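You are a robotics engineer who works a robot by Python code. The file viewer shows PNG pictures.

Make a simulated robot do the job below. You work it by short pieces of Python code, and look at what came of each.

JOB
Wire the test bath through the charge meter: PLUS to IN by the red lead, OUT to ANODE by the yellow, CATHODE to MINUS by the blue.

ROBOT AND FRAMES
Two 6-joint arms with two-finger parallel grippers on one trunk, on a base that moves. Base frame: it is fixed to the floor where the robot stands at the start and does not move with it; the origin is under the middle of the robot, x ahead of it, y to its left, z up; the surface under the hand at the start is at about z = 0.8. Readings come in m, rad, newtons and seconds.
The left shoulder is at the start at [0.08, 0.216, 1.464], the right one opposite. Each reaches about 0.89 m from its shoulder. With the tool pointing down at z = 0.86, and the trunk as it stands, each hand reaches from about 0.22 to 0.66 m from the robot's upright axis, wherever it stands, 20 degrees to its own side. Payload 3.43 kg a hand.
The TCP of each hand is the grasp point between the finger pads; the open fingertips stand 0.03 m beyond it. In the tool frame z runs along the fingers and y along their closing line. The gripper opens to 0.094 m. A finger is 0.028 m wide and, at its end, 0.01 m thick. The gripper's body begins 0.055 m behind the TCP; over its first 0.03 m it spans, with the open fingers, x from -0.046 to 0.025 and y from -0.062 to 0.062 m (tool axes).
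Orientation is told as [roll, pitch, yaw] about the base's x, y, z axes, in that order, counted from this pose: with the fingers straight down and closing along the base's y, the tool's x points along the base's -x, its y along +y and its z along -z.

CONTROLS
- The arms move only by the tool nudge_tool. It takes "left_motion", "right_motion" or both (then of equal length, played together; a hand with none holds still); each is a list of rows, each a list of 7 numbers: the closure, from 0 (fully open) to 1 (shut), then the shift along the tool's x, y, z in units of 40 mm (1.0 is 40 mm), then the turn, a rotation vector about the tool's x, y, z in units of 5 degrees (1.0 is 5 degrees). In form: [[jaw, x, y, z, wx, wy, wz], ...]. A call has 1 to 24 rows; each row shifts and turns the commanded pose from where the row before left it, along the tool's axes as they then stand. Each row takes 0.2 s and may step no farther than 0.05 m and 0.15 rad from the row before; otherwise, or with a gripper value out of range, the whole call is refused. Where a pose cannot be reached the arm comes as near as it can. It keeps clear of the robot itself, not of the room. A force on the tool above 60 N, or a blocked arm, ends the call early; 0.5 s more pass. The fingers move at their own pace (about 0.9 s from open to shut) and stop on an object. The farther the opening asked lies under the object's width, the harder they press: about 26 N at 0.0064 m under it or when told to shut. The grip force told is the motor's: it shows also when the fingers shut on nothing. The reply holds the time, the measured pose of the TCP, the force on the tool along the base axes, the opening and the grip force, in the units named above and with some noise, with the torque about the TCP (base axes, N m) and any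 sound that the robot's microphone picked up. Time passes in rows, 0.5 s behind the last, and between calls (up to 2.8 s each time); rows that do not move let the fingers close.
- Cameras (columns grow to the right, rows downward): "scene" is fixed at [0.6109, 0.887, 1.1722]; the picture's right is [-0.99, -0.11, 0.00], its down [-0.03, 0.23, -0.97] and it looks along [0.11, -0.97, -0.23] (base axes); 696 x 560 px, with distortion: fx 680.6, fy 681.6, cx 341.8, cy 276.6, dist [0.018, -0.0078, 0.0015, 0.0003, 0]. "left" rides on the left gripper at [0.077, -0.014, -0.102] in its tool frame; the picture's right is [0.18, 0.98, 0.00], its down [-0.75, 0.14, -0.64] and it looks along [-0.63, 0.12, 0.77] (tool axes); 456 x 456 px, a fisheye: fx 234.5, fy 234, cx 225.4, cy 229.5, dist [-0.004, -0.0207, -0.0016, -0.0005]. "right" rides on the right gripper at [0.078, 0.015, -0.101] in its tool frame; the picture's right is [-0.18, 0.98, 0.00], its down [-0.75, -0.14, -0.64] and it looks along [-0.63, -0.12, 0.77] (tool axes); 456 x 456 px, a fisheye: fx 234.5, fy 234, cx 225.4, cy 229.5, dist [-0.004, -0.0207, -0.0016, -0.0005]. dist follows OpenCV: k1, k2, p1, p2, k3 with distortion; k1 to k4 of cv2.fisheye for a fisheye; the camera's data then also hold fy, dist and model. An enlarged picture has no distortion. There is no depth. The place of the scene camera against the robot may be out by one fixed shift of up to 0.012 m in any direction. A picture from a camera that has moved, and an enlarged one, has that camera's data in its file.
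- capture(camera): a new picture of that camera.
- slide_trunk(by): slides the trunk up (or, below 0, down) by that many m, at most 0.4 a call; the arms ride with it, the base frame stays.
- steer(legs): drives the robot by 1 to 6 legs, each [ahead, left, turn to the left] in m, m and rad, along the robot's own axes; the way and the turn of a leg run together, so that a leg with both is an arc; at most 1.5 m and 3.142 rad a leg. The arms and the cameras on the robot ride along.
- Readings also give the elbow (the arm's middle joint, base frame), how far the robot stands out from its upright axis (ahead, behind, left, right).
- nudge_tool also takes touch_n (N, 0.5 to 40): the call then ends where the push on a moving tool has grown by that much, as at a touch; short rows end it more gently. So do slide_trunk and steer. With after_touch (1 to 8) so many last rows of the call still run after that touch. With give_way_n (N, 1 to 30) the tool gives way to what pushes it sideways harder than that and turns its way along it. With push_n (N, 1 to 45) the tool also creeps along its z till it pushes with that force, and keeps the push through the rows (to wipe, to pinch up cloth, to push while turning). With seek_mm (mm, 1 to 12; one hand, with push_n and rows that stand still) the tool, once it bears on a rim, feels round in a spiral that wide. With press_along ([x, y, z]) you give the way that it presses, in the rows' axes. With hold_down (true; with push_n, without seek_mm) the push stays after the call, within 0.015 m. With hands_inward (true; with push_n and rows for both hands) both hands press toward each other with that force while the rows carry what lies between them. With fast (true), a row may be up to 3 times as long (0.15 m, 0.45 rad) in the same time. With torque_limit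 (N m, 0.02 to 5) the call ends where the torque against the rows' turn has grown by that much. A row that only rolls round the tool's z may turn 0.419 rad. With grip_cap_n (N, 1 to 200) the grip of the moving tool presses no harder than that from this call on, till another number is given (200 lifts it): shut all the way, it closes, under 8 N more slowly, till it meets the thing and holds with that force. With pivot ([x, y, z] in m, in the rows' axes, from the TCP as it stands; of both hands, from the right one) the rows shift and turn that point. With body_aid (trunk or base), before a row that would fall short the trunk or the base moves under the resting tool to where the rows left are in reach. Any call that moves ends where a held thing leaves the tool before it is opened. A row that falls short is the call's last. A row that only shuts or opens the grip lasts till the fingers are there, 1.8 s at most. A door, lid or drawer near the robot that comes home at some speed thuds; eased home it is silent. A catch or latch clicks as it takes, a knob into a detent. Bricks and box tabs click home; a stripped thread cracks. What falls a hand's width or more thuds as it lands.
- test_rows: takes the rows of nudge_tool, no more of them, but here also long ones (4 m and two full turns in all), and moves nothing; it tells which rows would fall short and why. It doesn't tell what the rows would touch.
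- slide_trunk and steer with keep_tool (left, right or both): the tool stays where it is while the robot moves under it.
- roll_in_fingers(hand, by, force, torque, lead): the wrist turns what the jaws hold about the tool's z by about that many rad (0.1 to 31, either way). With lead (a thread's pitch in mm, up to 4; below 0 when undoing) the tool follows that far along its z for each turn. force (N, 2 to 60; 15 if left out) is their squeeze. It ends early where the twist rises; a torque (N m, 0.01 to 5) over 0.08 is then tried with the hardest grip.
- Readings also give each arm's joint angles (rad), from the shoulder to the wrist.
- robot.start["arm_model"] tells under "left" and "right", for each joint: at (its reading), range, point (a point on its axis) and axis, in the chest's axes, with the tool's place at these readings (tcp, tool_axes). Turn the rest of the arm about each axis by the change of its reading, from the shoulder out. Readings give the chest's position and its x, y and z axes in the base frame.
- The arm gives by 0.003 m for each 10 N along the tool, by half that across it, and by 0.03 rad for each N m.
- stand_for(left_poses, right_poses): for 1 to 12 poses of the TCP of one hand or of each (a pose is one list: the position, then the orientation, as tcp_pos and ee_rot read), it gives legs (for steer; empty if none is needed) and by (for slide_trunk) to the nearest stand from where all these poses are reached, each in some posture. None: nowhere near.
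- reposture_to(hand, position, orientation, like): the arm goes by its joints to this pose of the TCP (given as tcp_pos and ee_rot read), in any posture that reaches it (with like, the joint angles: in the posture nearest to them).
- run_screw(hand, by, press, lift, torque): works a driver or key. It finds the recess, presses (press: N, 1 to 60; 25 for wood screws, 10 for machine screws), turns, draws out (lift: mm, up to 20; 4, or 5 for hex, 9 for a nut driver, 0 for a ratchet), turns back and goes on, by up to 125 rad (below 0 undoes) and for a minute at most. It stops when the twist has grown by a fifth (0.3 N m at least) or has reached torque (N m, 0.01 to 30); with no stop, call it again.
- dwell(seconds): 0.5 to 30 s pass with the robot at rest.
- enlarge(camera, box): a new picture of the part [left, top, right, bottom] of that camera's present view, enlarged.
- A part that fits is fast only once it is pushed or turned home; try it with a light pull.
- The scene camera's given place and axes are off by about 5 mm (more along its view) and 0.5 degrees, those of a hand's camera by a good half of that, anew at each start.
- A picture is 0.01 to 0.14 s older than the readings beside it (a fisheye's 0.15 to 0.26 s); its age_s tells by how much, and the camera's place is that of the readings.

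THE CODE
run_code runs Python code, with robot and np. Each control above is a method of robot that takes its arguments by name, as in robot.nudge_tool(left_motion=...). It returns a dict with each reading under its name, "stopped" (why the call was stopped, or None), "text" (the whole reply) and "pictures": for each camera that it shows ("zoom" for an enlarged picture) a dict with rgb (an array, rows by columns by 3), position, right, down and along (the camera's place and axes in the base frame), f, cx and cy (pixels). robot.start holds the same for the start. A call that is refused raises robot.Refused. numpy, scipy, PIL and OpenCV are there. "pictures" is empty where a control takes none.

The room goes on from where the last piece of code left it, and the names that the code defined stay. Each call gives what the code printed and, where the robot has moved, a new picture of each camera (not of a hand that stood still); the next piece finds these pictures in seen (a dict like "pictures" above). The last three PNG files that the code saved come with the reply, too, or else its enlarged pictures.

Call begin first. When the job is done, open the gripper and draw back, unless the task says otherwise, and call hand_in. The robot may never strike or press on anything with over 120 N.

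Request:
begin()

```text
The code runs in /workdir/runs/start0.
time_s: 0.0
left_tcp_pos: [0.6644, 0.4197, 1.1578]
left_ee_rot: [0.001, 0.0, 0.0]
left_force: [0.5, -0.1, 0.7]
left_moment: [0.0, -0.03, 0.01]
left_width: 0.0942
left_grasp_force: 0.1
left_joint angles: [0.337, 0.929, 0.0, 1.035, 0.0, -1.963, -0.337]
left_elbow: [0.3758, 0.3207, 1.2778]
right_tcp_pos: [0.3379, -0.3141, 0.9975]
right_ee_rot: [-0.003, -0.007, -0.002]
right_force: [-0.1, -0.6, -0.3]
right_moment: [0.0, 0.01, 0.02]
right_width: 0.0938
right_grasp_force: 0.0
right_joint angles: [0.363, -0.18, 0.0, 2.196, 0.0, -2.011, -0.363]
right_elbow: [0.0524, -0.2037, 1.0993]
trunk travel left (down, up): [-0.795, 0.045]
robot x, y, heading: [-0.0013, 0.0025, -0.001]
stands out: [0.714, 0.332, 0.483, 0.375]
chest position: [0.0004, 0.0008, 1.4628]
chest axes: [[1.0, 0.0, -0.0002], [0.0, 1.0, 0.0], [0.0002, 0.0, 1.0]]
at 0 s; pictures: scene, right, left
```

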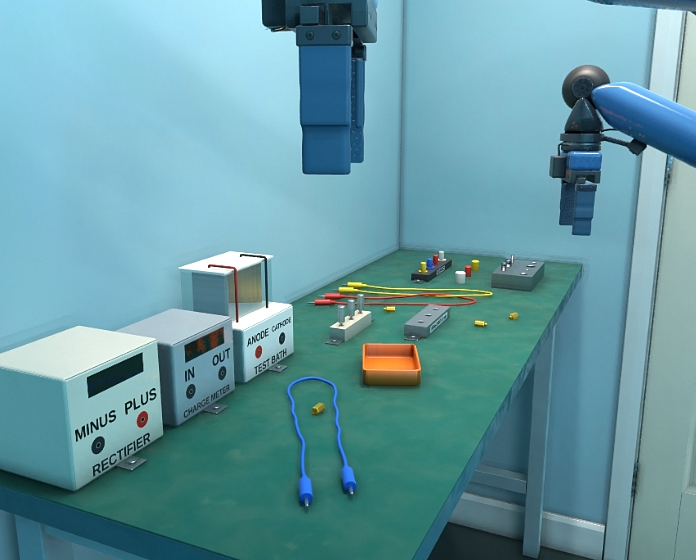

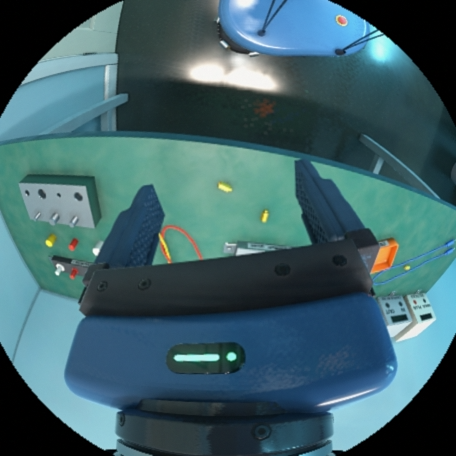

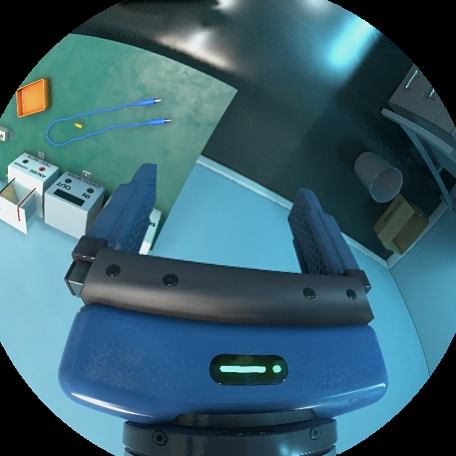

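```python
import json
print({k:(v if k not in('pictures','arm_model') else None) for k,v in robot.start.items() if k!='text'})
print(robot.start['arm_model'])
for k,v in robot.start['pictures'].items():
    print(k,{a:b for a,b in v.items() if a!='rgb'})
r=robot.enlarge(camera='scene',box=[0,230,320,490])
r=robot.enlarge(camera='scene',box=[290,230,560,400])
r=robot.enlarge(camera='scene',box=[240,350,420,530])
```

```text
{'stopped': None, 'time_s': 0.0, 'left_tcp_pos': [0.6644, 0.4197, 1.1578], 'left_ee_rot': [0.001, 0.0, 0.0], 'left_force': [0.5, -0.1, 0.7], 'left_moment': [0.0, -0.03, 0.01], 'left_width': 0.0942, 'left_grasp_force': 0.1, 'left_joint angles': [0.337, 0.929, 0.0, 1.035, 0.0, -1.963, -0.337], 'left_elbow': [0.3758, 0.3207, 1.2778], 'right_tcp_pos': [0.3379, -0.3141, 0.9975], 'right_ee_rot': [-0.003, -0.007, -0.002], 'right_force': [-0.1, -0.6, -0.3], 'right_moment': [0.0, 0.01, 0.02], 'right_width': 0.0938, 'right_grasp_force': 0.0, 'right_joint angles': [0.363, -0.18, 0.0, 2.196, 0.0, -2.011, -0.363], 'right_elbow': [0.0524, -0.2037, 1.0993], 'trunk travel left (down, up)': [-0.795, 0.045], 'robot x, y, heading': [-0.0013, 0.0025, -0.001], 'stands out': [0.714, 0.332, 0.483, 0.375], 'chest position': [0.0004, 0.0008, 1.4628], 'chest axes': [[1.0, 0.0, -0.0002], [0.0, 1.0, 0.0], [0.0002, 0.0, 1.0]], 'pictures': None, 'arm_model': None}
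{'left': {'at': [0.33737, 0.92886, 0.0, 1.0355, 0.00017, -1.96437, -0.33685], 'range': [[-1.8675, 1.8675], [-1.15192, 2.16421], [0.0, 0.0], [0.03491, 2.56563], [-2.86234, 2.86234], [-2.00713, 2.00713], [-3.00197, 3.00197]], 'point': [[0.0796, 0.2156, 0.1021], [0.0797, 0.2156, 0.0002], [0.1619, 0.2444, -0.0648], [0.3745, 0.319, -0.1871], [0.4765, 0.3548, -0.1823], [0.6647, 0.4208, -0.0994], [0.6647, 0.4208, -0.1694]], 'axis': [[-0.0002, 0.0, 1.0], [0.331, -0.9436, 0.0], [0.0, 0.0, 0.0], [0.331, -0.9436, 0.0], [-0.8714, -0.3057, -0.3837], [0.3309, -0.9437, 0.0002], [-0.0003, 0.0001, 1.0]], 'slides': [False, False, False, False, False, False, False], 'tcp': [0.6647, 0.4208, -0.3044], 'tool_axes': [[-1.0, -0.0004, -0.0003], [-0.0004, 1.0, -0.0001], [0.0003, -0.0001, -1.0]]}, 'right': {'at': [0.36303, -0.17977, 0.0, 2.19528, 0.00052, -2.00992, -0.36268], 'range': [[-1.8675, 1.8675], [-1.15192, 2.16421], [0.0, 0.0], [0.03491, 2.56563], [-2.86234, 2.86234], [-2.00713, 2.00713], [-3.00197, 3.00197]], 'point': [[0.0796, -0.2157, 0.1021], [0.0797, -0.2157, 0.0002], [0.0615, -0.2088, -0.1068], [0.0532, -0.2056, -0.363], [0.1539, -0.2438, -0.3527], [0.3361, -0.3131, -0.2598], [0.3364, -0.3132, -0.3298]], 'axis': [[0.0002, 0.0, -1.0], [-0.3551, -0.9348, -0.0001], [0.0, 0.0, 0.0], [-0.3551, -0.9348, -0.0001], [0.8438, -0.3206, 0.4303], [-0.3549, -0.9349, -0.0006], [0.0055, -0.0014, -1.0]], 'slides': [False, False, False, False, False, False, False], 'tcp': [0.3372, -0.3134, -0.4647], 'tool_axes': [[-1.0, 0.0002, -0.0055], [0.0002, 1.0, -0.0014], [0.0055, -0.0014, -1.0]]}}
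scene {'position': array([0.6109, 0.887 , 1.1722]), 'right': array([-0.9939, -0.1103,  0.    ]), 'down': array([-0.0256,  0.2306, -0.9727]), 'along': array([ 0.1072, -0.9668, -0.232 ]), 'f': 680.6, 'cx': 341.8, 'cy': 276.6, 'fy': 681.6, 'dist': array([ 0.018 , -0.0078,  0.0015,  0.0003,  0.    ]), 'model': 'radial', 'age_s': 0.112}
right {'position': array([ 0.2587, -0.2985,  1.0982]), 'right': array([ 0.1839,  0.983 , -0.0013]), 'down': array([ 0.7502, -0.1396,  0.6462]), 'along': array([ 0.6351, -0.1198, -0.7631]), 'f': 234.5, 'cx': 225.4, 'cy': 229.5, 'fy': 234.0, 'dist': array([-0.004 , -0.0207, -0.0016, -0.0005]), 'model': 'fisheye', 'age_s': 0.23}
left {'position': array([0.5874, 0.4074, 1.2589]), 'right': array([-1.857e-01,  9.826e-01, -5.000e-04]), 'down': array([0.7535, 0.1428, 0.6417]), 'along': array([ 0.6306,  0.1187, -0.767 ]), 'f': 234.5, 'cx': 225.4, 'cy': 229.5, 'fy': 234.0, 'dist': array([-0.004 , -0.0207, -0.0016, -0.0005]), 'model': 'fisheye', 'age_s': 0.167}
at 0 s; pictures: 002_zoom.png, 003_zoom.png, 004_zoom.png
```

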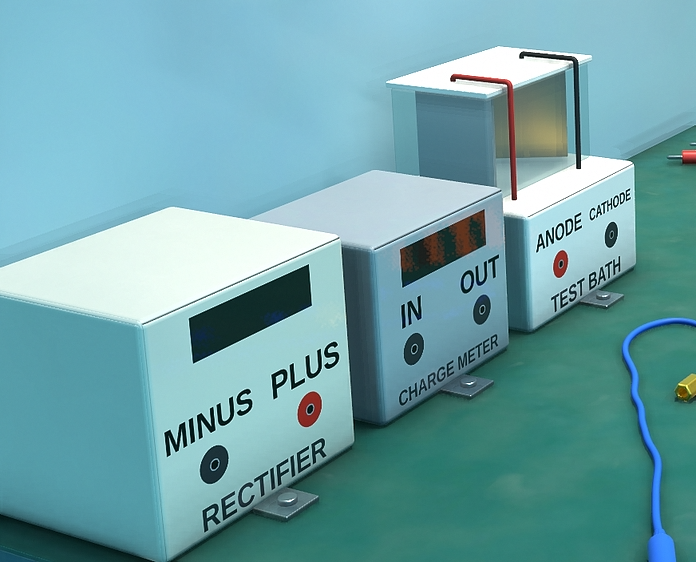

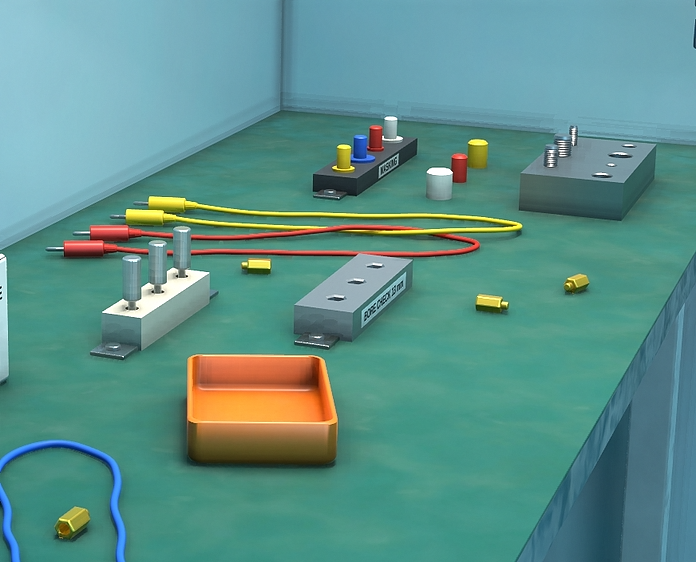

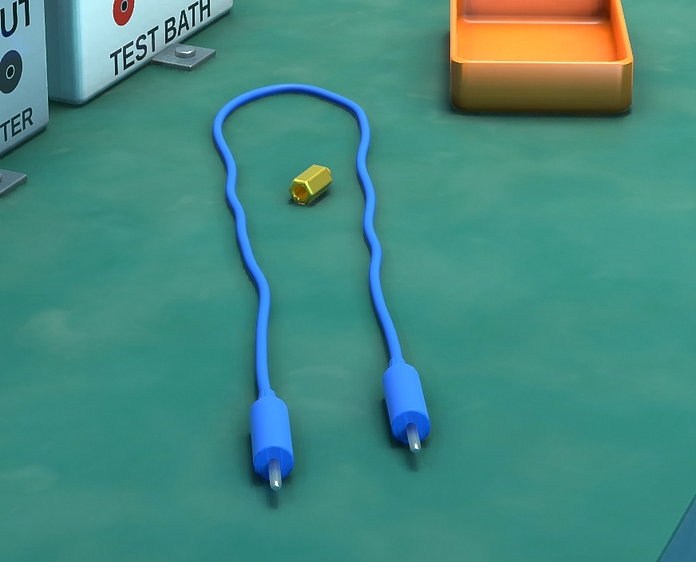

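```python
import cv2, numpy as np
from scipy.spatial.transform import Rotation as Rot
from PIL import Image, ImageDraw
np.set_printoptions(precision=4,suppress=True)
def ray(p,u,v):
    fx=p['f']; fy=p.get('fy',fx); K=np.array([[fx,0,p['cx']],[0,fy,p['cy']],[0,0,1.]])
    pt=np.array([[[u,v]]],float)
    d=p.get('dist'); m=p.get('model')
    if d is None or not np.any(d) and m!='fisheye':
        x,y=(u-p['cx'])/fx,(v-p['cy'])/fy; c=np.array([x,y,1])
    elif m=='fisheye':
        x,y=(u-p['cx'])/fx,(v-p['cy'])/fy; rd=np.hypot(x,y); th=rd
        for i in range(30):
            f=th*(1+d[0]*th**2+d[1]*th**4+d[2]*th**6+d[3]*th**8)-rd
            df=1+3*d[0]*th**2+5*d[1]*th**4+7*d[2]*th**6+9*d[3]*th**8
            th-=f/df
        c=np.array([np.sin(th)*x/max(rd,1e-9),np.sin(th)*y/max(rd,1e-9),np.cos(th)])
    else:
        x,y=cv2.undistortPoints(pt,K,np.array(d,float))[0,0]; c=np.array([x,y,1])
    w=c[0]*np.array(p['right'])+c[1]*np.array(p['down'])+c[2]*np.array(p['along'])
    return np.array(p['position'],float), w/np.linalg.norm(w)
def proj(p,P):
    q=np.array(P,float)-p['position']; c=np.array([q@p['right'],q@p['down'],q@p['along']])
    fx=p['f']; fy=p.get('fy',fx); d=p.get('dist'); m=p.get('model')
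    if m=='fisheye':
        r=np.hypot(c[0],c[1]); th=np.arctan2(r,c[2]); rd=th*(1+d[0]*th**2+d[1]*th**4+d[2]*th**6+d[3]*th**8)
        x,y=c[0]/max(r,1e-12)*rd,c[1]/max(r,1e-12)*rd
    else:
        x,y=c[0]/c[2],c[1]/c[2]
        if d is not None and np.any(d):
            r2=x*x+y*y; k=1+d[0]*r2+d[1]*r2*r2+d[4]*r2**3
            x,y=x*k+2*d[2]*x*y+d[3]*(r2+2*x*x), y*k+d[2]*(r2+2*y*y)+2*d[3]*x*y
    return np.array([p['cx']+fx*x,p['cy']+fy*y])
def onz(p,u,v,z=0.8):
    o,w=ray(p,u,v); return o+w*(z-o[2])/w[2]
def tri(obs):
    A=np.zeros((3,3));b=np.zeros(3);rs=[]
    for p,u,v in obs:
        o,w=ray(p,u,v); M=np.eye(3)-np.outer(w,w); A+=M;b+=M@o;rs.append((o,M))
    X=np.linalg.solve(A,b); return X,[round(float(np.linalg.norm(M@(X-o)))*1000,1) for o,M in rs]
S=robot.start['pictures']['scene']; L0=robot.start['pictures']['left']; R0=robot.start['pictures']['right']
for n,(u,v) in dict(rect_fl=(76,490),rect_fr=(163,436),met_fl=(176,427),met_fr=(235,393),bath_fl=(243,383),bath_fr=(294,353),blue1=(306,492),blue2=(349,480),blue1tip=(308,506),blueU=(313,378),brass=(318,410),red1=(324,326*0+301),red2=(333,297),y1=(347,290),y2=(355,285),redU=(475,301),yU=(493,293),tray1=(363,386),tray2=(421,386),tray3=(415,355),edge1=(418,559),edge2=(583,265),edge3=(400,249),edge4=(260,559),edge5=(0,490),brass2=(390,309),brass3=(480,324),brass4=(514,316),pins=(335,345),bore=(415,341)).items():
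    print(n,onz(S,u,v))
print(tri([(S,318,410),(L0,79,125)]), tri([(S,308,506),(L0,171,121)]),tri([(S,351,493),(L0,160,101)]))
print(tri([(S,480,324),(R0,265,216)]),tri([(S,514,316),(R0,225,187)]))
print(r['pictures']['zoom'].keys())
```

```text
rect_fl [0.9489 0.2939 0.8   ]
rect_fr [0.9044 0.1696 0.8   ]
met_fl [0.8973 0.1448 0.8   ]
met_fr [0.8529 0.0354 0.8   ]
bath_fl [ 0.8509 -0.0007  0.8   ]
bath_fr [ 0.801  -0.1318  0.8   ]
blue1 [0.7155 0.2729 0.8   ]
blue2 [0.6745 0.245  0.8   ]
blue1tip [0.7095 0.2976 0.8   ]
blueU [ 0.7546 -0.0302  0.8   ]
brass [0.7316 0.0776 0.8   ]
red1 [ 0.7954 -0.4461  0.8   ]
red2 [ 0.7809 -0.4793  0.8   ]
y1 [ 0.7578 -0.5405  0.8   ]
y2 [ 0.7445 -0.5868  0.8   ]
redU [ 0.488  -0.4807  0.8   ]
yU [ 0.4448 -0.5501  0.8   ]
tray1 [ 0.6801 -0.0084  0.8   ]
tray2 [ 0.599  -0.0176  0.8   ]
tray3 [ 0.6082 -0.144   0.8   ]
edge1 [0.6026 0.3672 0.8   ]
edge2 [ 0.1895 -0.8586  0.8   ]
edge3 [ 0.6558 -1.0176  0.8   ]
edge4 [0.7377 0.3822 0.8   ]
edge5 [1.0258 0.3017 0.8   ]
brass2 [ 0.6586 -0.4022  0.8   ]
brass3 [ 0.4914 -0.3224  0.8   ]
brass4 [ 0.4231 -0.3811  0.8   ]
pins [ 0.7403 -0.1776  0.8   ]
bore [ 0.6086 -0.2129  0.8   ]
(array([0.7247, 0.1163, 0.8174]), [1.3, 1.3]) (array([0.7052, 0.3243, 0.8169]), [0.2, 0.2]) (array([0.6672, 0.2988, 0.8175]), [0.1, 0.1])
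(array([ 0.4908, -0.2795,  0.8092]), [6.1, 6.1]) (array([ 0.426 , -0.3313,  0.8116]), [5.2, 5.2])
dict_keys(['position', 'right', 'down', 'along', 'f', 'cx', 'cy', 'age_s', 'rgb'])
at 0 s; pictures: none, as the robot has not moved
```

```python
RD=np.diag([-1.,1,-1])
def e2R(e): return Rot.from_euler('xyz',e).as_matrix()@RD
def R2e(R): return Rot.from_matrix(R@RD).as_euler('xyz')
def ori(yaw,pitch=0,roll=0):
    # degrees; pitch>0 : fingers lean forward (toward yaw direction)
    return Rot.from_euler('z',yaw,degrees=True).as_matrix()@Rot.from_euler('x',roll,degrees=True).as_matrix()@Rot.from_euler('y',-pitch,degrees=True).as_matrix()@RD
st=dict(robot.start); JAW={'left':0.,'right':0.}
def upd(r):
    for k,v in r.items():
        if k not in('pictures',): st[k]=v
    return r
def pose(h): return np.array(st[h+'_tcp_pos'],float), e2R(st[h+'_ee_rot'])
def rows_between(p0,R0_,p1,R1,jaw,step=0.03,ang=0.11,n=None):
    rv=Rot.from_matrix(R0_.T@R1).as_rotvec()
    if n is None: n=int(max(1,np.ceil(np.linalg.norm(p1-p0)/step),np.ceil(np.linalg.norm(rv)/ang)))
    rows=[];R=R0_.copy()
    for i in range(n):
        d=R.T@((p1-p0)/n)
        rows.append([float(jaw)]+list(map(float,d/0.04))+list(map(float,rv/n/np.radians(5))))
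        R=R@Rot.from_rotvec(rv/n).as_matrix()
    return rows
def nsteps(p0,R0_,p1,R1,step,ang):
    rv=Rot.from_matrix(R0_.T@R1).as_rotvec()
    return int(max(1,np.ceil(np.linalg.norm(p1-p0)/step),np.ceil(np.linalg.norm(rv)/ang)))
def brief(hs=('left','right')):
    for h in hs:
        print(h,'p',np.array(st[h+'_tcp_pos']),'e',np.round(np.degrees(st[h+'_ee_rot']),1),'F',st[h+'_force'],'M',st[h+'_moment'],'w',st[h+'_width'],'g',st[h+'_grasp_force'],'q',st[h+'_joint angles'])
    print('t',st['time_s'],'stopped',st['stopped'],'base',st['robot x, y, heading'],'chest',st['chest position'])
def go(step=0.03,ang=0.11,quiet=False,opts={},**tg):
    # tg: left=(p,R,[jaw]) ; R or p None keeps
    T={}
    for h,t in tg.items():
        p0,R0_=pose(h); p1=p0 if t[0] is None else np.array(t[0],float); R1=R0_ if t[1] is None else t[1]
        if len(t)>2: JAW[h]=t[2]
        T[h]=(p0,R0_,p1,R1)
    n=max(nsteps(*T[h],step,ang) for h in T)
    rows={h:rows_between(*T[h],JAW[h],n=n) for h in T}
    for i in range(0,n,24):
        r=upd(robot.nudge_tool(**{h+'_motion':rows[h][i:i+24] for h in T},**opts))
        if r['stopped']: print('STOP',r['stopped']); break
    if not quiet: brief(tuple(T))
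    for h in T:
        p,R=pose(h); ep=np.linalg.norm(p-T[h][2]); er=np.linalg.norm(Rot.from_matrix(R.T@T[h][3]).as_rotvec())
        if ep>0.004 or er>0.03: print('OFF',h,round(ep,4),round(er,3)); print(r['text'][-600:])
    return r
def test(h,p1,R1):
    p0,R0_=pose(h); n=min(24,nsteps(p0,R0_,np.array(p1),R1,0.04,0.14))
    r=robot.test_rows(**{h+'_motion':rows_between(p0,R0_,np.array(p1,float),R1,JAW[h],n=n)}); print(r['text'])
# own kinematics
AM=robot.start['arm_model']
def fk(h,q):
    m=AM[h]; R=np.eye(3); t=np.zeros(3); pts=[]
    for i in range(7):
        a=np.array(m['axis'][i]); pt=np.array(m['point'][i]); pts.append(R@pt+t)
        if np.linalg.norm(a)<0.5: continue
        Ri=Rot.from_rotvec(a/np.linalg.norm(a)*(q[i]-m['at'][i])).as_matrix()
        t=R@(pt-Ri@pt)+t; R=R@Ri
    return R@np.array(m['tcp'])+t, R@np.array(m['tool_axes']).T, pts
for h in('left','right'): print(fk(h,st[h+'_joint angles'])[:2], pose(h))
r=robot.enlarge(camera='scene',box=[230,0,450,190])
r=robot.enlarge(camera='scene',box=[500,50,696,250])
```

```text
(array([ 0.665 ,  0.4207, -0.3045]), array([[-1.    ,  0.0001,  0.0012],
       [ 0.0001,  1.    ,  0.0004],
       [-0.0012,  0.0004, -1.    ]])) (array([0.6644, 0.4197, 1.1578]), array([[-1.   ,  0.   ,  0.   ],
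       [ 0.   ,  1.   ,  0.001],
       [ 0.   ,  0.001, -1.   ]]))
(array([ 0.3369, -0.3134, -0.4645]), array([[-1.    ,  0.0001,  0.0048],
       [ 0.0001,  1.    , -0.0016],
       [-0.0048, -0.0016, -1.    ]])) (array([ 0.3379, -0.3141,  0.9975]), array([[-1.   ,  0.002,  0.007],
       [ 0.002,  1.   , -0.003],
       [-0.007, -0.003, -1.   ]]))
at 0 s; pictures: 005_zoom.png, 006_zoom.png
```

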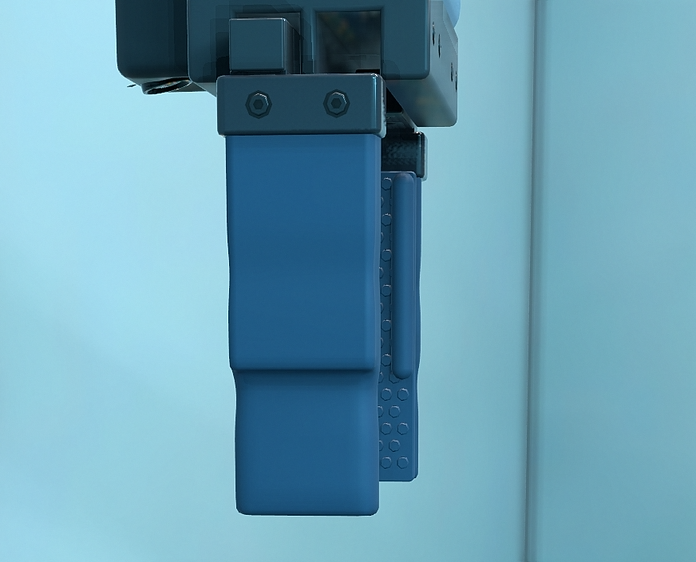

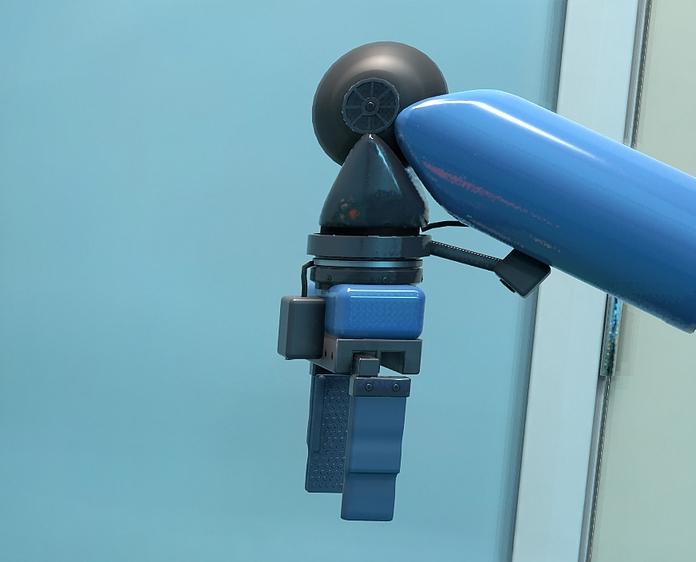

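```python
test('left',[0.72,0.18,1.08],ori(-19,25))
test('right',[0.66,-0.42,1.08],ori(-19,20))
```

```text
every row is in reach
every row is in reach
at 0 s; pictures: scene
```

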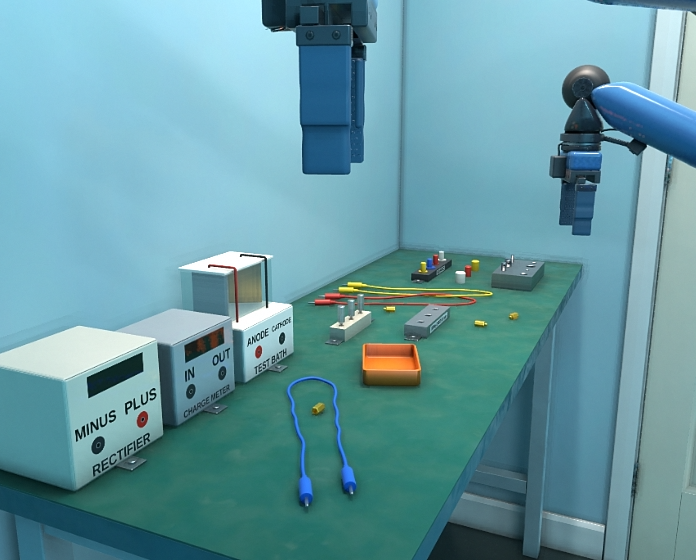

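```python
r=go(left=([0.72,0.18,1.06],ori(-19,15)),right=([0.66,-0.42,1.06],ori(-19,10)))
print(r['text'])
```

```text
left p [0.7221 0.181  1.0596] e [ -0.1 -15.  -18.6] F [0.3, -0.3, -1.1] M [0.0, -0.03, 0.01] w 0.0942 g 0.1 q [-0.03, 0.745, 0.0, 1.052, 0.079, -1.546, -0.29]
right p [ 0.6577 -0.4195  1.0597] e [ -0.1  -9.5 -18.8] F [0.1, -0.1, 0.8] M [-0.02, 0.0, 0.03] w 0.0938 g 0.1 q [0.339, 0.702, 0.0, 1.147, 0.002, -1.681, -0.01]
t 3.0 stopped None base [-0.0013, 0.0025, -0.001] chest [0.0001, 0.0008, 1.4628]
time_s: 3.0
left_tcp_pos: [0.7221, 0.181, 1.0596]
left_ee_rot: [-0.001, -0.261, -0.325]
left_force: [0.3, -0.3, -1.1]
left_moment: [0.0, -0.03, 0.01]
left_width: 0.0942
left_grasp_force: 0.1
left_joint angles: [-0.03, 0.745, 0.0, 1.052, 0.079, -1.546, -0.29]
left_elbow: [0.3517, 0.2093, 1.2215]
right_tcp_pos: [0.6577, -0.4195, 1.0597]
right_ee_rot: [-0.001, -0.166, -0.328]
right_force: [0.1, -0.1, 0.8]
right_moment: [-0.02, 0.0, 0.03]
right_width: 0.0938
right_grasp_force: 0.1
right_joint angles: [0.339, 0.702, 0.0, 1.147, 0.002, -1.681, -0.01]
right_elbow: [0.3248, -0.3048, 1.2144]
left joints allow a turn about the tool's z of: [2.618, -3.316]
right joints allow a turn about the tool's z of: [2.967, -2.967]
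trunk travel left (down, up): [-0.795, 0.045]
robot x, y, heading: [-0.0013, 0.0025, -0.001]
stands out: [0.758, 0.332, 0.304, 0.482]
chest position: [0.0001, 0.0008, 1.4628]
chest axes: [[1.0, 0.0, 0.0], [0.0, 1.0, -0.0001], [0.0, 0.0001, 1.0]]
at 3 s; pictures: scene, right, left
```

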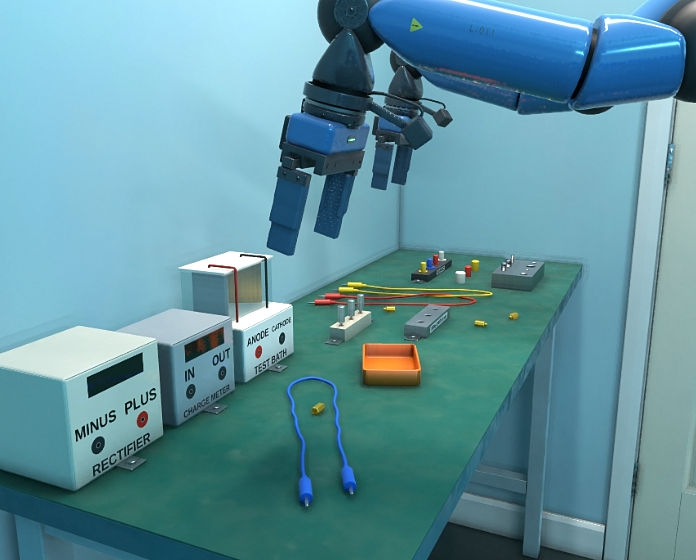

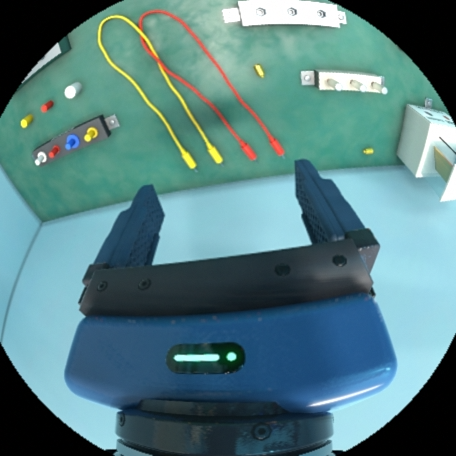

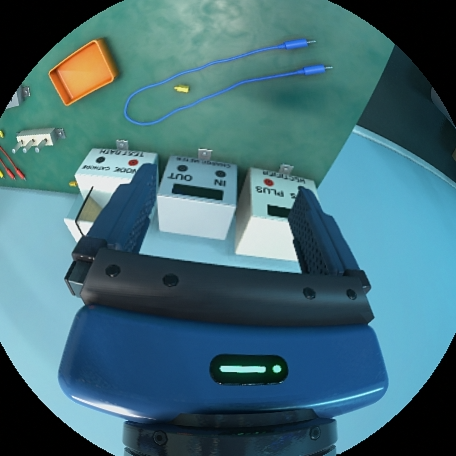

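```python
def zoom(cam,box):
    r=robot.enlarge(camera=cam,box=[int(b) for b in box]); return r['pictures']['zoom']
L1=seen['left'];R1=seen['right']
zR1=zoom('right',[80,0,300,190]); zR2=zoom('right',[170,110,300,190]); zL1=zoom('left',[80,120,300,230])
```

```text
at 3 s; pictures: 012_zoom.png, 013_zoom.png, 014_zoom.png
```

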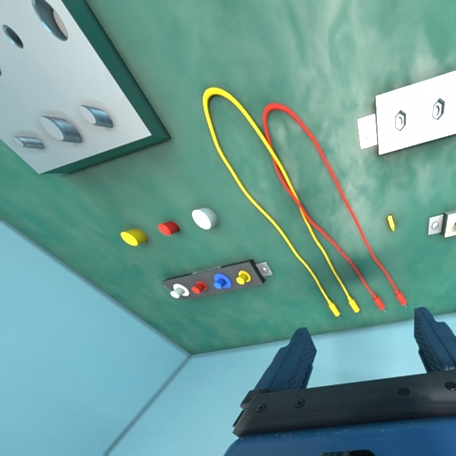

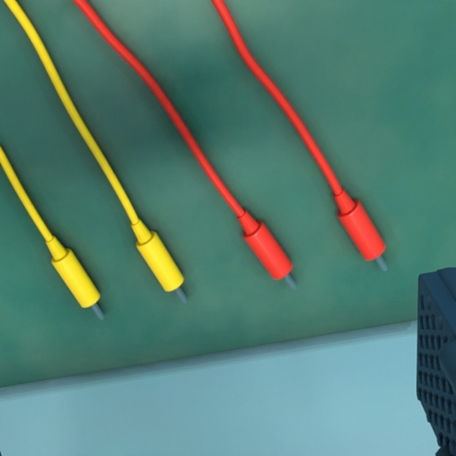

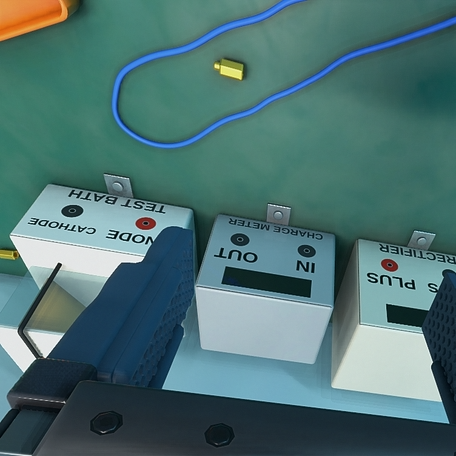

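```python
z1=zoom('right',[115,5,185,90]); z2=zoom('scene',[380,275,500,315]); zS1=zoom('scene',[70,370,190,480])
```

```text
at 3 s; pictures: 015_zoom.png, 016_zoom.png, 017_zoom.png
```

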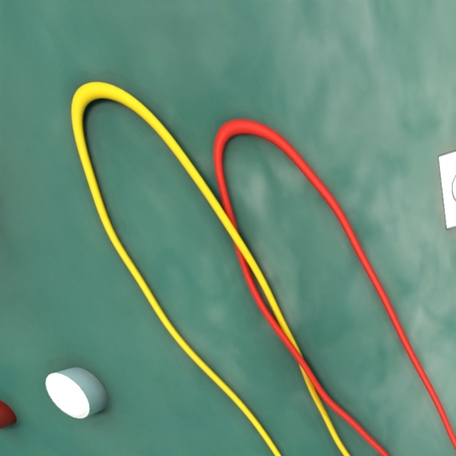

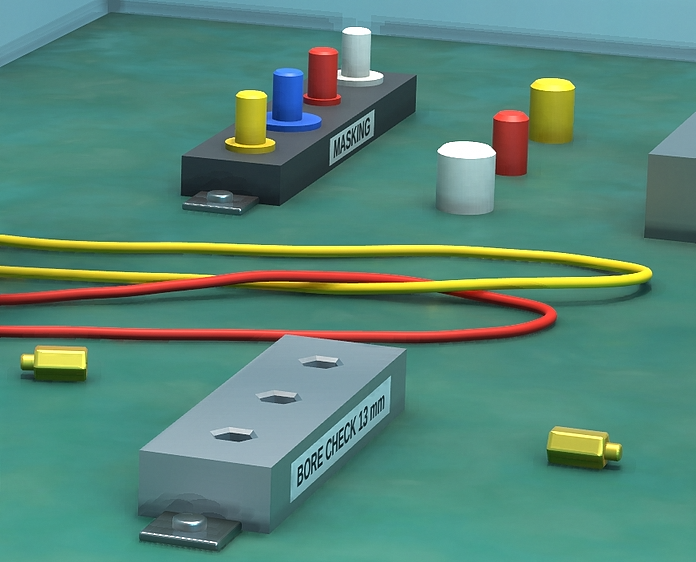

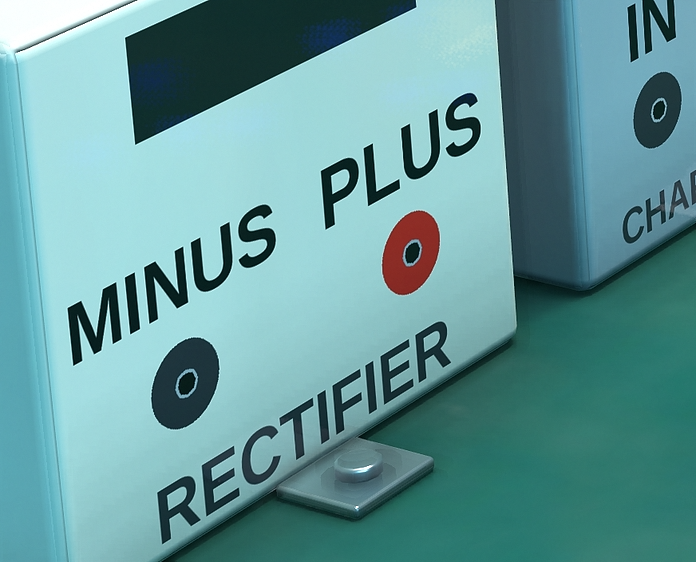

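```python
zS2=zoom('scene',[175,310,300,420]); zS3=zoom('scene',[280,450,380,525]); zL2=zoom('left',[270,20,350,100])
```

```text
at 3 s; pictures: 018_zoom.png, 019_zoom.png, 020_zoom.png
```

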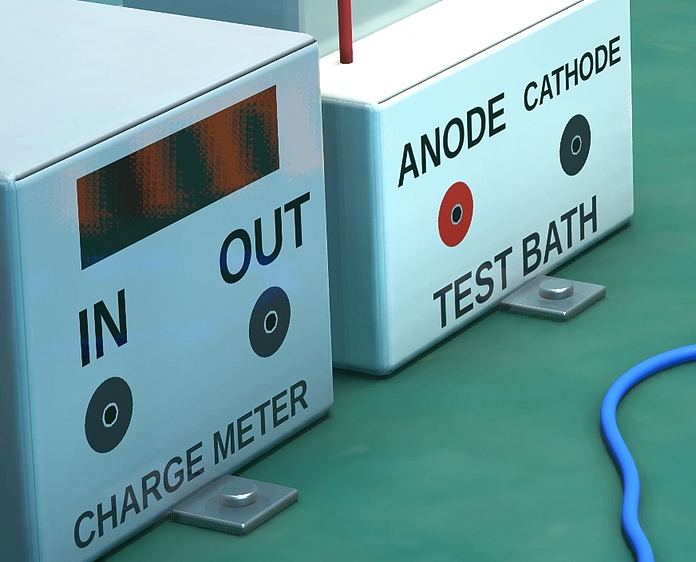

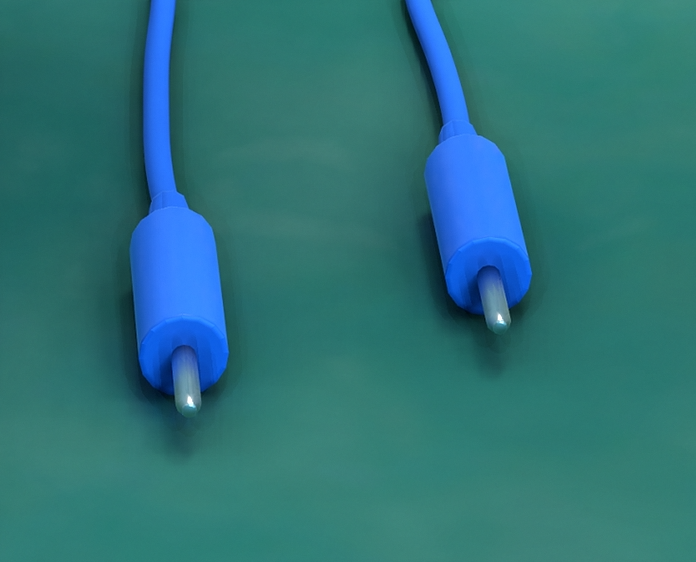

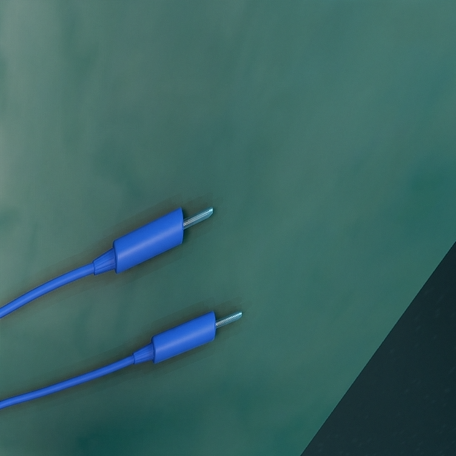

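```python
sockS={'MINUS':(zS1,186,383),'PLUS':(zS1,412,253),'IN':(zS2,110,414),'OUT':(zS2,270,322),'ANODE':(zS2,456,214),'CATHODE':(zS2,576,145)}
sockL={'PLUS':(zL1,389,265),'IN':(zL1,307,251),'OUT':(zL1,240,240),'ANODE':(zL1,146,224),'CATHODE':(zL1,72,211)}
for k in sockL: print(k,tri([sockS[k],sockL[k]]))
print('bluetips',tri([(zS3,189,410),(zL2,242,314)]),tri([(zS3,500,326),(zL2,213,211)]))
print('blue fronts',tri([(zS3,183,356),(zL2,215,326)]),tri([(zS3,489,277),(zL2,183,226)]))
for z,pts in((zL2,[(242,314),(215,326),(153,350),(135,357),(213,211),(183,226),(114,257),(94,267),(182,208),(184,244)]),):
    print([onz(z,*p,0.817) for p in pts])
for n,p in dict(R1tip=(386,269),R1f=(376,253),R1b=(349,208),R2tip=(294,287),R2f=(284,273),R2b=(254,229),Y1tip=(186,302),Y1f=(175,286),Y1b=(147,238),Y2tip=(102,318),Y2f=(92,302),Y2b=(62,255)).items(): print(n,onz(zR2,*p,0.817))
print('base front',[onz(R0,u,v,z) for u,v,z in((300,56,0.25),(240,45,0.25),(300,56,0.1),(240,45,0.1))])
print('edge',[onz(R0,u,v,0.81) for u,v in((30,136),(150,132),(300,156),(420,190))])
print('back',[onz(R1,u,v,0.81) for u,v in((42,222),(200,186),(390,166))])
```

```text
PLUS (array([0.9034, 0.2201, 0.8426]), [3.3, 3.3])
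IN (array([0.8748, 0.1418, 0.8445]), [3.0, 3.0])
OUT (array([0.8537, 0.081 , 0.8451]), [2.6, 2.6])
ANODE (array([0.8246, 0.0007, 0.8468]), [2.2, 2.2])
CATHODE (array([ 0.8031, -0.0589,  0.8477]), [2.1, 2.1])
bluetips (array([0.7054, 0.3204, 0.8139]), [1.2, 1.2]) (array([0.6662, 0.2957, 0.8146]), [0.4, 0.4])
blue fronts (array([0.7082, 0.3082, 0.8145]), [1.1, 1.1]) (array([0.669 , 0.2836, 0.8149]), [0.4, 0.4])
[array([0.7034, 0.3191, 0.817 ]), array([0.7063, 0.3073, 0.817 ]), array([0.712 , 0.2782, 0.817 ]), array([0.7138, 0.2693, 0.817 ]), array([0.6655, 0.295 , 0.817 ]), array([0.6683, 0.2831, 0.817 ]), array([0.6739, 0.2536, 0.817 ]), array([0.676 , 0.2446, 0.817 ]), array([0.6626, 0.2813, 0.817 ]), array([0.6741, 0.2849, 0.817 ])]
R1tip [ 0.8035 -0.3782  0.817 ]
R1f [ 0.7922 -0.3797  0.817 ]
R1b [ 0.7629 -0.3834  0.817 ]
R2tip [ 0.7893 -0.4231  0.817 ]
R2f [ 0.7791 -0.4243  0.817 ]
R2b [ 0.7497 -0.4272  0.817 ]
Y1tip [ 0.7687 -0.476   0.817 ]
Y1f [ 0.7575 -0.4761  0.817 ]
Y1b [ 0.7275 -0.4745  0.817 ]
Y2tip [ 0.7545 -0.5196  0.817 ]
Y2f [ 0.7437 -0.5185  0.817 ]
Y2b [ 0.714  -0.5156  0.817 ]
base front [array([ 0.2453, -0.0374,  0.25  ]), array([ 0.1872, -0.2371,  0.25  ]), array([0.2429, 0.0087, 0.1   ]), array([ 0.1746, -0.2263,  0.1   ])]
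edge [array([ 0.2481, -0.6153,  0.81  ]), array([ 0.3194, -0.4086,  0.81  ]), array([ 0.3893, -0.2212,  0.81  ]), array([0.4702, 0.0265, 0.81  ])]
back [array([ 0.6452, -0.946 ,  0.81  ]), array([ 0.7879, -0.5358,  0.81  ]), array([ 0.9191, -0.1715,  0.81  ])]
at 3 s; pictures: none, as the robot has not moved
```

```python
from scipy.optimize import least_squares
BY=-19.8
Nn=np.array([np.cos(np.radians(BY)),np.sin(np.radians(BY)),0]); Ll=np.array([-Nn[1],Nn[0],0]); Zz=np.array([0,0,1.])
def B(n,l,z): return n*Nn+l*Ll+z*Zz
def toB(p): p=np.array(p); return np.array([p@Nn,p@Ll,p[2]])
def onn(p,u,v,n):
    o,w=ray(p,u,v); return o+w*(n-o@Nn)/(w@Nn)
for k,(u,v) in dict(recttop=(66,378),recttop2=(157,338),rectbot=(76,490),mettop=(171,344),bathtop=(242,332)).items(): print(k,toB(onn(S,u,v,0.7755)))
print('MINUS',toB(onn(*sockS['MINUS'],0.7755)),toB(onn(*sockS['PLUS'],0.7755)))
print('lid corner',toB(tri([(S,226,274),(L1,90,187)])[0]))
def ik(h,p,R,base=None,cz=None,q0=None):
    if base is None: base=st['robot x, y, heading']
    if cz is None: cz=st['chest position'][2]
    Rb=Rot.from_euler('z',base[2]).as_matrix(); pc=Rb.T@(np.array(p)-[base[0],base[1],cz]); Rc=Rb.T@R
    idx=[0,1,3,4,5,6]; rg=np.array(AM[h]['range'])[idx]
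    q0=np.array(q0 if q0 is not None else [0,0.6,0,1.1,0,-1.5,0])
    def full(x): q=np.zeros(7); q[idx]=x; return q
    def f(x):
        a,b,_=fk(h,full(x)); return np.r_[a-pc,0.2*Rot.from_matrix(b.T@Rc).as_rotvec()]
    s=least_squares(f,np.clip(q0[idx],rg[:,0]+.01,rg[:,1]-.01),bounds=(rg[:,0],rg[:,1]))
    q=full(s.x); pts=fk(h,q)[2]
    return np.round(q,2),round(float(np.linalg.norm(s.fun)),4), toB(Rb@pts[3]+[base[0],base[1],cz])
for bn in (0.13,0.17,0.2):
  for cz in (1.46,1.36,1.28):
    b=list(B(bn,-0.2,0)[:2])+[np.radians(BY)]
    print(bn,cz,'L',ik('left',B(0.85,-0.1,0.84),ori(7,18),b,cz),'R',ik('right',B(0.85,-0.24,0.84),ori(-5,18),b,cz))
```

```text
recttop [0.7755 0.6122 0.9294]
recttop2 [0.7755 0.4854 0.9306]
rectbot [0.7755 0.6131 0.8127]
mettop [0.7755 0.4631 0.9167]
bathtop [0.7755 0.322  0.8897]
MINUS [0.7755 0.5807 0.8456] [0.7755 0.5162 0.8463]
lid corner [0.82   0.2323 0.9222]
0.13 1.46 L (array([-0.23,  0.83,  0.  ,  0.22, -0.27, -0.71,  0.86]), 0.0443, array([ 0.4942, -0.0519,  1.243 ])) R (array([-0.27,  0.83,  0.  ,  0.22, -0.  , -0.63,  0.01]), 0.0454, array([ 0.4914, -0.3381,  1.2426]))
0.13 1.36 L (array([-0.24,  0.94,  0.  ,  0.29, -0.24, -1.  ,  0.82]), 0.0, array([ 0.5153, -0.0599,  1.1768])) R (array([-0.27,  0.92,  0.  ,  0.32, -0.  , -0.93,  0.01]), 0.0, array([ 0.5099, -0.3329,  1.1712]))
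0.13 1.28 L (array([-0.24,  0.78,  0.  ,  0.86, -0.21, -1.4 ,  0.72]), 0.0, array([ 0.4834, -0.052 ,  1.0495])) R (array([-0.27,  0.78,  0.  ,  0.86, -0.  , -1.33,  0.01]), 0.0, array([ 0.4808, -0.341 ,  1.0486]))
0.17 1.46 L (array([-0.25,  0.81,  0.  ,  0.22, -0.28, -0.76,  0.9 ]), 0.0178, array([ 0.5287, -0.0571,  1.2376])) R (array([-0.29,  0.81,  0.  ,  0.22, -0.01, -0.67,  0.04]), 0.0182, array([ 0.5261, -0.3339,  1.2374]))
0.17 1.36 L (array([-0.26,  0.65,  0.  ,  0.85, -0.22, -1.27,  0.77]), 0.0, array([ 0.4896, -0.048 ,  1.0936])) R (array([-0.29,  0.65,  0.  ,  0.86, -0.01, -1.19,  0.03]), 0.0, array([ 0.4873, -0.3453,  1.0932]))
0.17 1.28 L (array([-0.26,  0.63,  0.  ,  1.13, -0.21, -1.53,  0.71]), 0.0, array([ 0.4854, -0.0469,  1.0096])) R (array([-0.29,  0.63,  0.  ,  1.14, -0.01, -1.45,  0.03]), 0.0, array([ 0.4832, -0.3466,  1.0092]))
0.2 1.46 L (array([-0.27,  0.73,  0.  ,  0.36, -0.28, -0.87,  0.9 ]), 0.0, array([ 0.5389, -0.0572,  1.2149])) R (array([-0.3 ,  0.73,  0.  ,  0.36, -0.02, -0.78,  0.06]), 0.0, array([ 0.5364, -0.3352,  1.2145]))
0.2 1.36 L (array([-0.27,  0.53,  0.  ,  1.06, -0.22, -1.36,  0.76]), 0.0, array([ 0.4871, -0.0426,  1.0665])) R (array([-0.3 ,  0.53,  0.  ,  1.06, -0.01, -1.27,  0.05]), 0.0, array([ 0.4851, -0.3513,  1.0663]))
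0.2 1.28 L (array([-0.27,  0.54,  0.  ,  1.3 , -0.21, -1.6 ,  0.71]), 0.0, array([ 0.489 , -0.0431,  0.9879])) R (array([-0.3 ,  0.54,  0.  ,  1.3 , -0.01, -1.52,  0.04]), 0.0, array([ 0.487 , -0.3507,  0.9878]))
at 3 s; pictures: none, as the robot has not moved
```

```python
def projN(p,P):
    q=P-np.array(p['position']); c=np.stack([q@p['right'],q@p['down'],q@p['along']],-1)
    fx=p['f']; fy=p.get('fy',fx); d=p.get('dist'); m=p.get('model')
    if m=='fisheye':
        r=np.hypot(c[...,0],c[...,1])+1e-12; th=np.arctan2(r,c[...,2]); rd=th*(1+d[0]*th**2+d[1]*th**4+d[2]*th**6+d[3]*th**8)
        x,y=c[...,0]/r*rd,c[...,1]/r*rd; bad=th>1.25
    else:
        x,y=c[...,0]/c[...,2],c[...,1]/c[...,2]; bad=c[...,2]<=0
        if d is not None and np.any(d):
            r2=x*x+y*y; k=1+d[0]*r2+d[1]*r2*r2
            x,y=x*k+2*d[2]*x*y+d[3]*(r2+2*x*x), y*k+d[2]*(r2+2*y*y)+2*d[3]*x*y
    u=p['cx']+fx*x; v=p['cy']+fy*y; u[bad]=-10
    return u.astype(np.float32),v.astype(np.float32)
def topmap(p,name,n0=0.40,n1=0.95,l0=-0.05,l1=0.70,z=0.811,res=0.001,grid=0.05):
    ns=np.arange(n1,n0,-res); ls=np.arange(l1,l0,-res)
    P=ns[:,None,None]*Nn+ls[None,:,None]*Ll+z*Zz
    u,v=projN(p,P); im=cv2.remap(np.ascontiguousarray(p['rgb']),u,v,cv2.INTER_CUBIC)
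    I=Image.fromarray(im); d=ImageDraw.Draw(I,'RGBA')
    for n in np.arange(np.ceil(n0/grid)*grid,n1,grid):
        y=(n1-n)/res; d.line([(0,y),(I.width,y)],fill=(255,255,255,60)); d.text((2,y),'%.2f'%n,fill=(255,255,0,255))
    for l in np.arange(np.ceil(l0/grid)*grid,l1,grid):
        x=(l1-l)/res; d.line([(x,0),(x,I.height)],fill=(255,255,255,60)); d.text((x+2,2),'%.2f'%l,fill=(255,255,0,255))
    I.save(name); return I
topmap(L0,'m0.png'); topmap(L1,'m1.png'); topmap(R1,'m2.png',l0=-0.55,l1=0.2)
```

```text
at 3 s; pictures: m0.png, m1.png, m2.png
```

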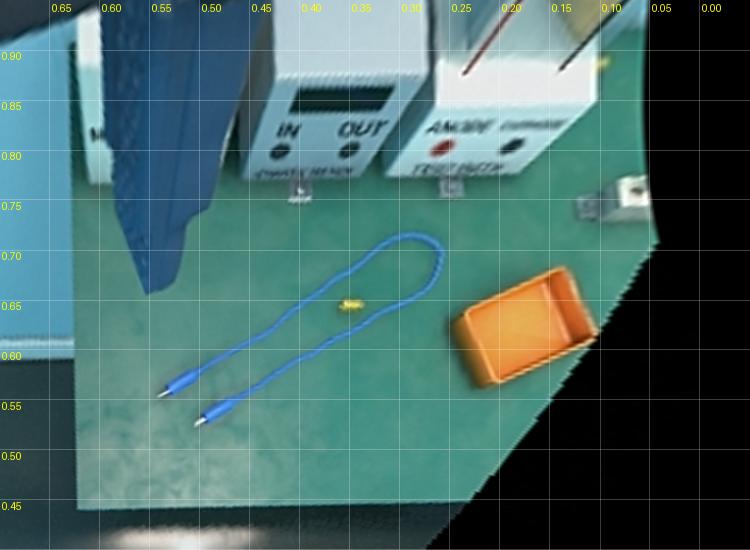

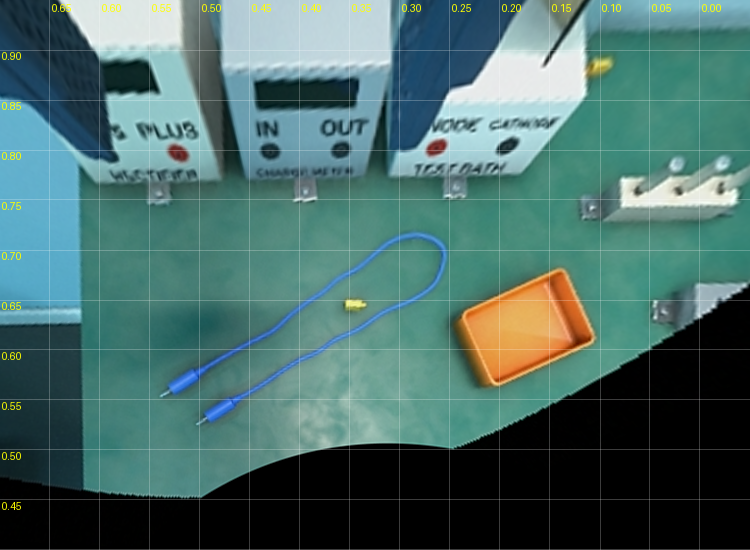

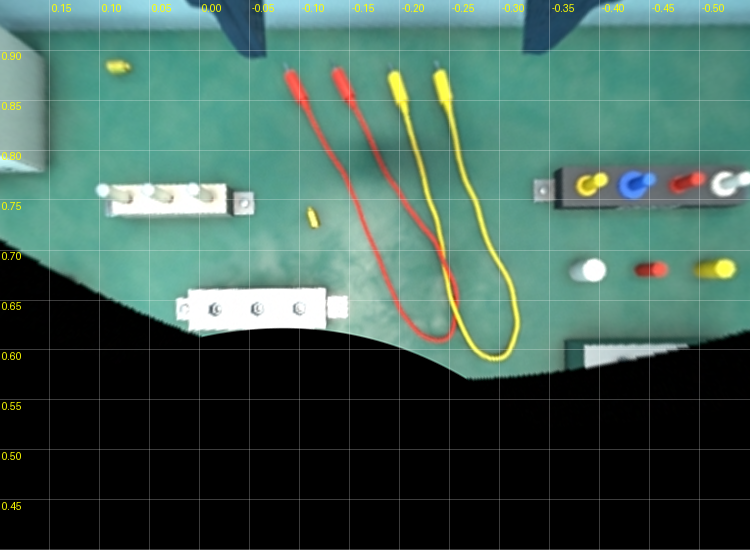

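```python
r=go(left=([0.50,0.26,1.10],ori(0,15)),right=([0.42,-0.30,1.10],ori(0,15)))
r=upd(robot.steer(legs=[[0,0,np.radians(BY)],[0.14,0.36,0]])); print(r['text']); print(toB(list(st['robot x, y, heading'][:2])+[0]))
```

```text
left p [0.5459 0.2434 1.0934] e [  0.2 -15.3  -4.7] F [-0.1, 0.3, 0.4] M [0.01, 0.0, 0.01] w 0.0942 g 0.0 q [0.075, 0.29, 0.0, 1.936, 0.042, -1.963, -0.136]
right p [ 0.4832 -0.3318  1.0862] e [  0.2 -14.1  -5.2] F [0.3, -0.8, -0.1] M [0.0, -0.02, -0.03] w 0.0938 g 0.0 q [0.307, 0.18, 0.0, 2.075, 0.061, -2.014, -0.187]
t 5.6 stopped None base [-0.0014, 0.0025, -0.001] chest [0.0004, 0.0006, 1.4628]
OFF left 0.0493 0.081
, 2.075, 0.061, -2.014, -0.187]
right_elbow: [0.1772, -0.2451, 1.1128]
right hand out of reach, approached as far as the arm can: row 7 (row 7: joint 5 at its end (1 is at the shoulder); short by 0.011 m and 0.017 rad)
left joints allow a turn about the tool's z of: [2.793, -3.142]
right joints allow a turn about the tool's z of: [3.142, -2.793]
trunk travel left (down, up): [-0.795, 0.045]
robot x, y, heading: [-0.0014, 0.0025, -0.001]
stands out: [0.576, 0.332, 0.307, 0.395]
chest position: [0.0004, 0.0006, 1.4628]
chest axes: [[1.0, 0.0, -0.0002], [0.0, 1.0, 0.0001], [0.0002, -0.0001, 1.0]]
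OFF right 0.0721 0.091
, 2.075, 0.061, -2.014, -0.187]
right_elbow: [0.1772, -0.2451, 1.1128]
right hand out of reach, approached as far as the arm can: row 7 (row 7: joint 5 at its end (1 is at the shoulder); short by 0.011 m and 0.017 rad)
left joints allow a turn about the tool's z of: [2.793, -3.142]
right joints allow a turn about the tool's z of: [3.142, -2.793]
trunk travel left (down, up): [-0.795, 0.045]
robot x, y, heading: [-0.0014, 0.0025, -0.001]
stands out: [0.576, 0.332, 0.307, 0.395]
chest position: [0.0004, 0.0006, 1.4628]
chest axes: [[1.0, 0.0, -0.0002], [0.0, 1.0, 0.0001], [0.0002, -0.0001, 1.0]]
time_s: 9.7
left_tcp_pos: [0.8473, 0.3424, 1.0918]
left_ee_rot: [0.001, -0.261, -0.42]
left_force: [0.8, 0.2, 0.0]
left_moment: [-0.04, 0.03, 0.0]
left_width: 0.0942
left_grasp_force: 0.1
left_joint angles: [0.075, 0.29, 0.0, 1.936, 0.042, -1.963, -0.136]
left_elbow: [0.5336, 0.4337, 1.1266]
right_tcp_pos: [0.5974, -0.1779, 1.087]
right_ee_rot: [0.002, -0.252, -0.425]
right_force: [0.4, -0.4, 0.3]
right_moment: [-0.01, 0.02, 0.01]
right_width: 0.0938
right_grasp_force: 0.1
right_joint angles: [0.309, 0.176, 0.0, 2.079, 0.063, -2.009, -0.187]
right_elbow: [0.3329, 0.0062, 1.1163]
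trunk travel left (down, up): [-0.795, 0.045]
robot x, y, heading: [0.2489, 0.2961, -0.343]
stands out: [0.577, 0.412, 0.382, 0.394]
chest position: [0.2531, 0.2952, 1.4637]
chest axes: [[0.9433, -0.3319, -0.0008], [0.3319, 0.9433, -0.0012], [0.0012, 0.0009, 1.0]]
[0.1339 0.3629 0.    ]
at 10 s; pictures: scene, right, left
```

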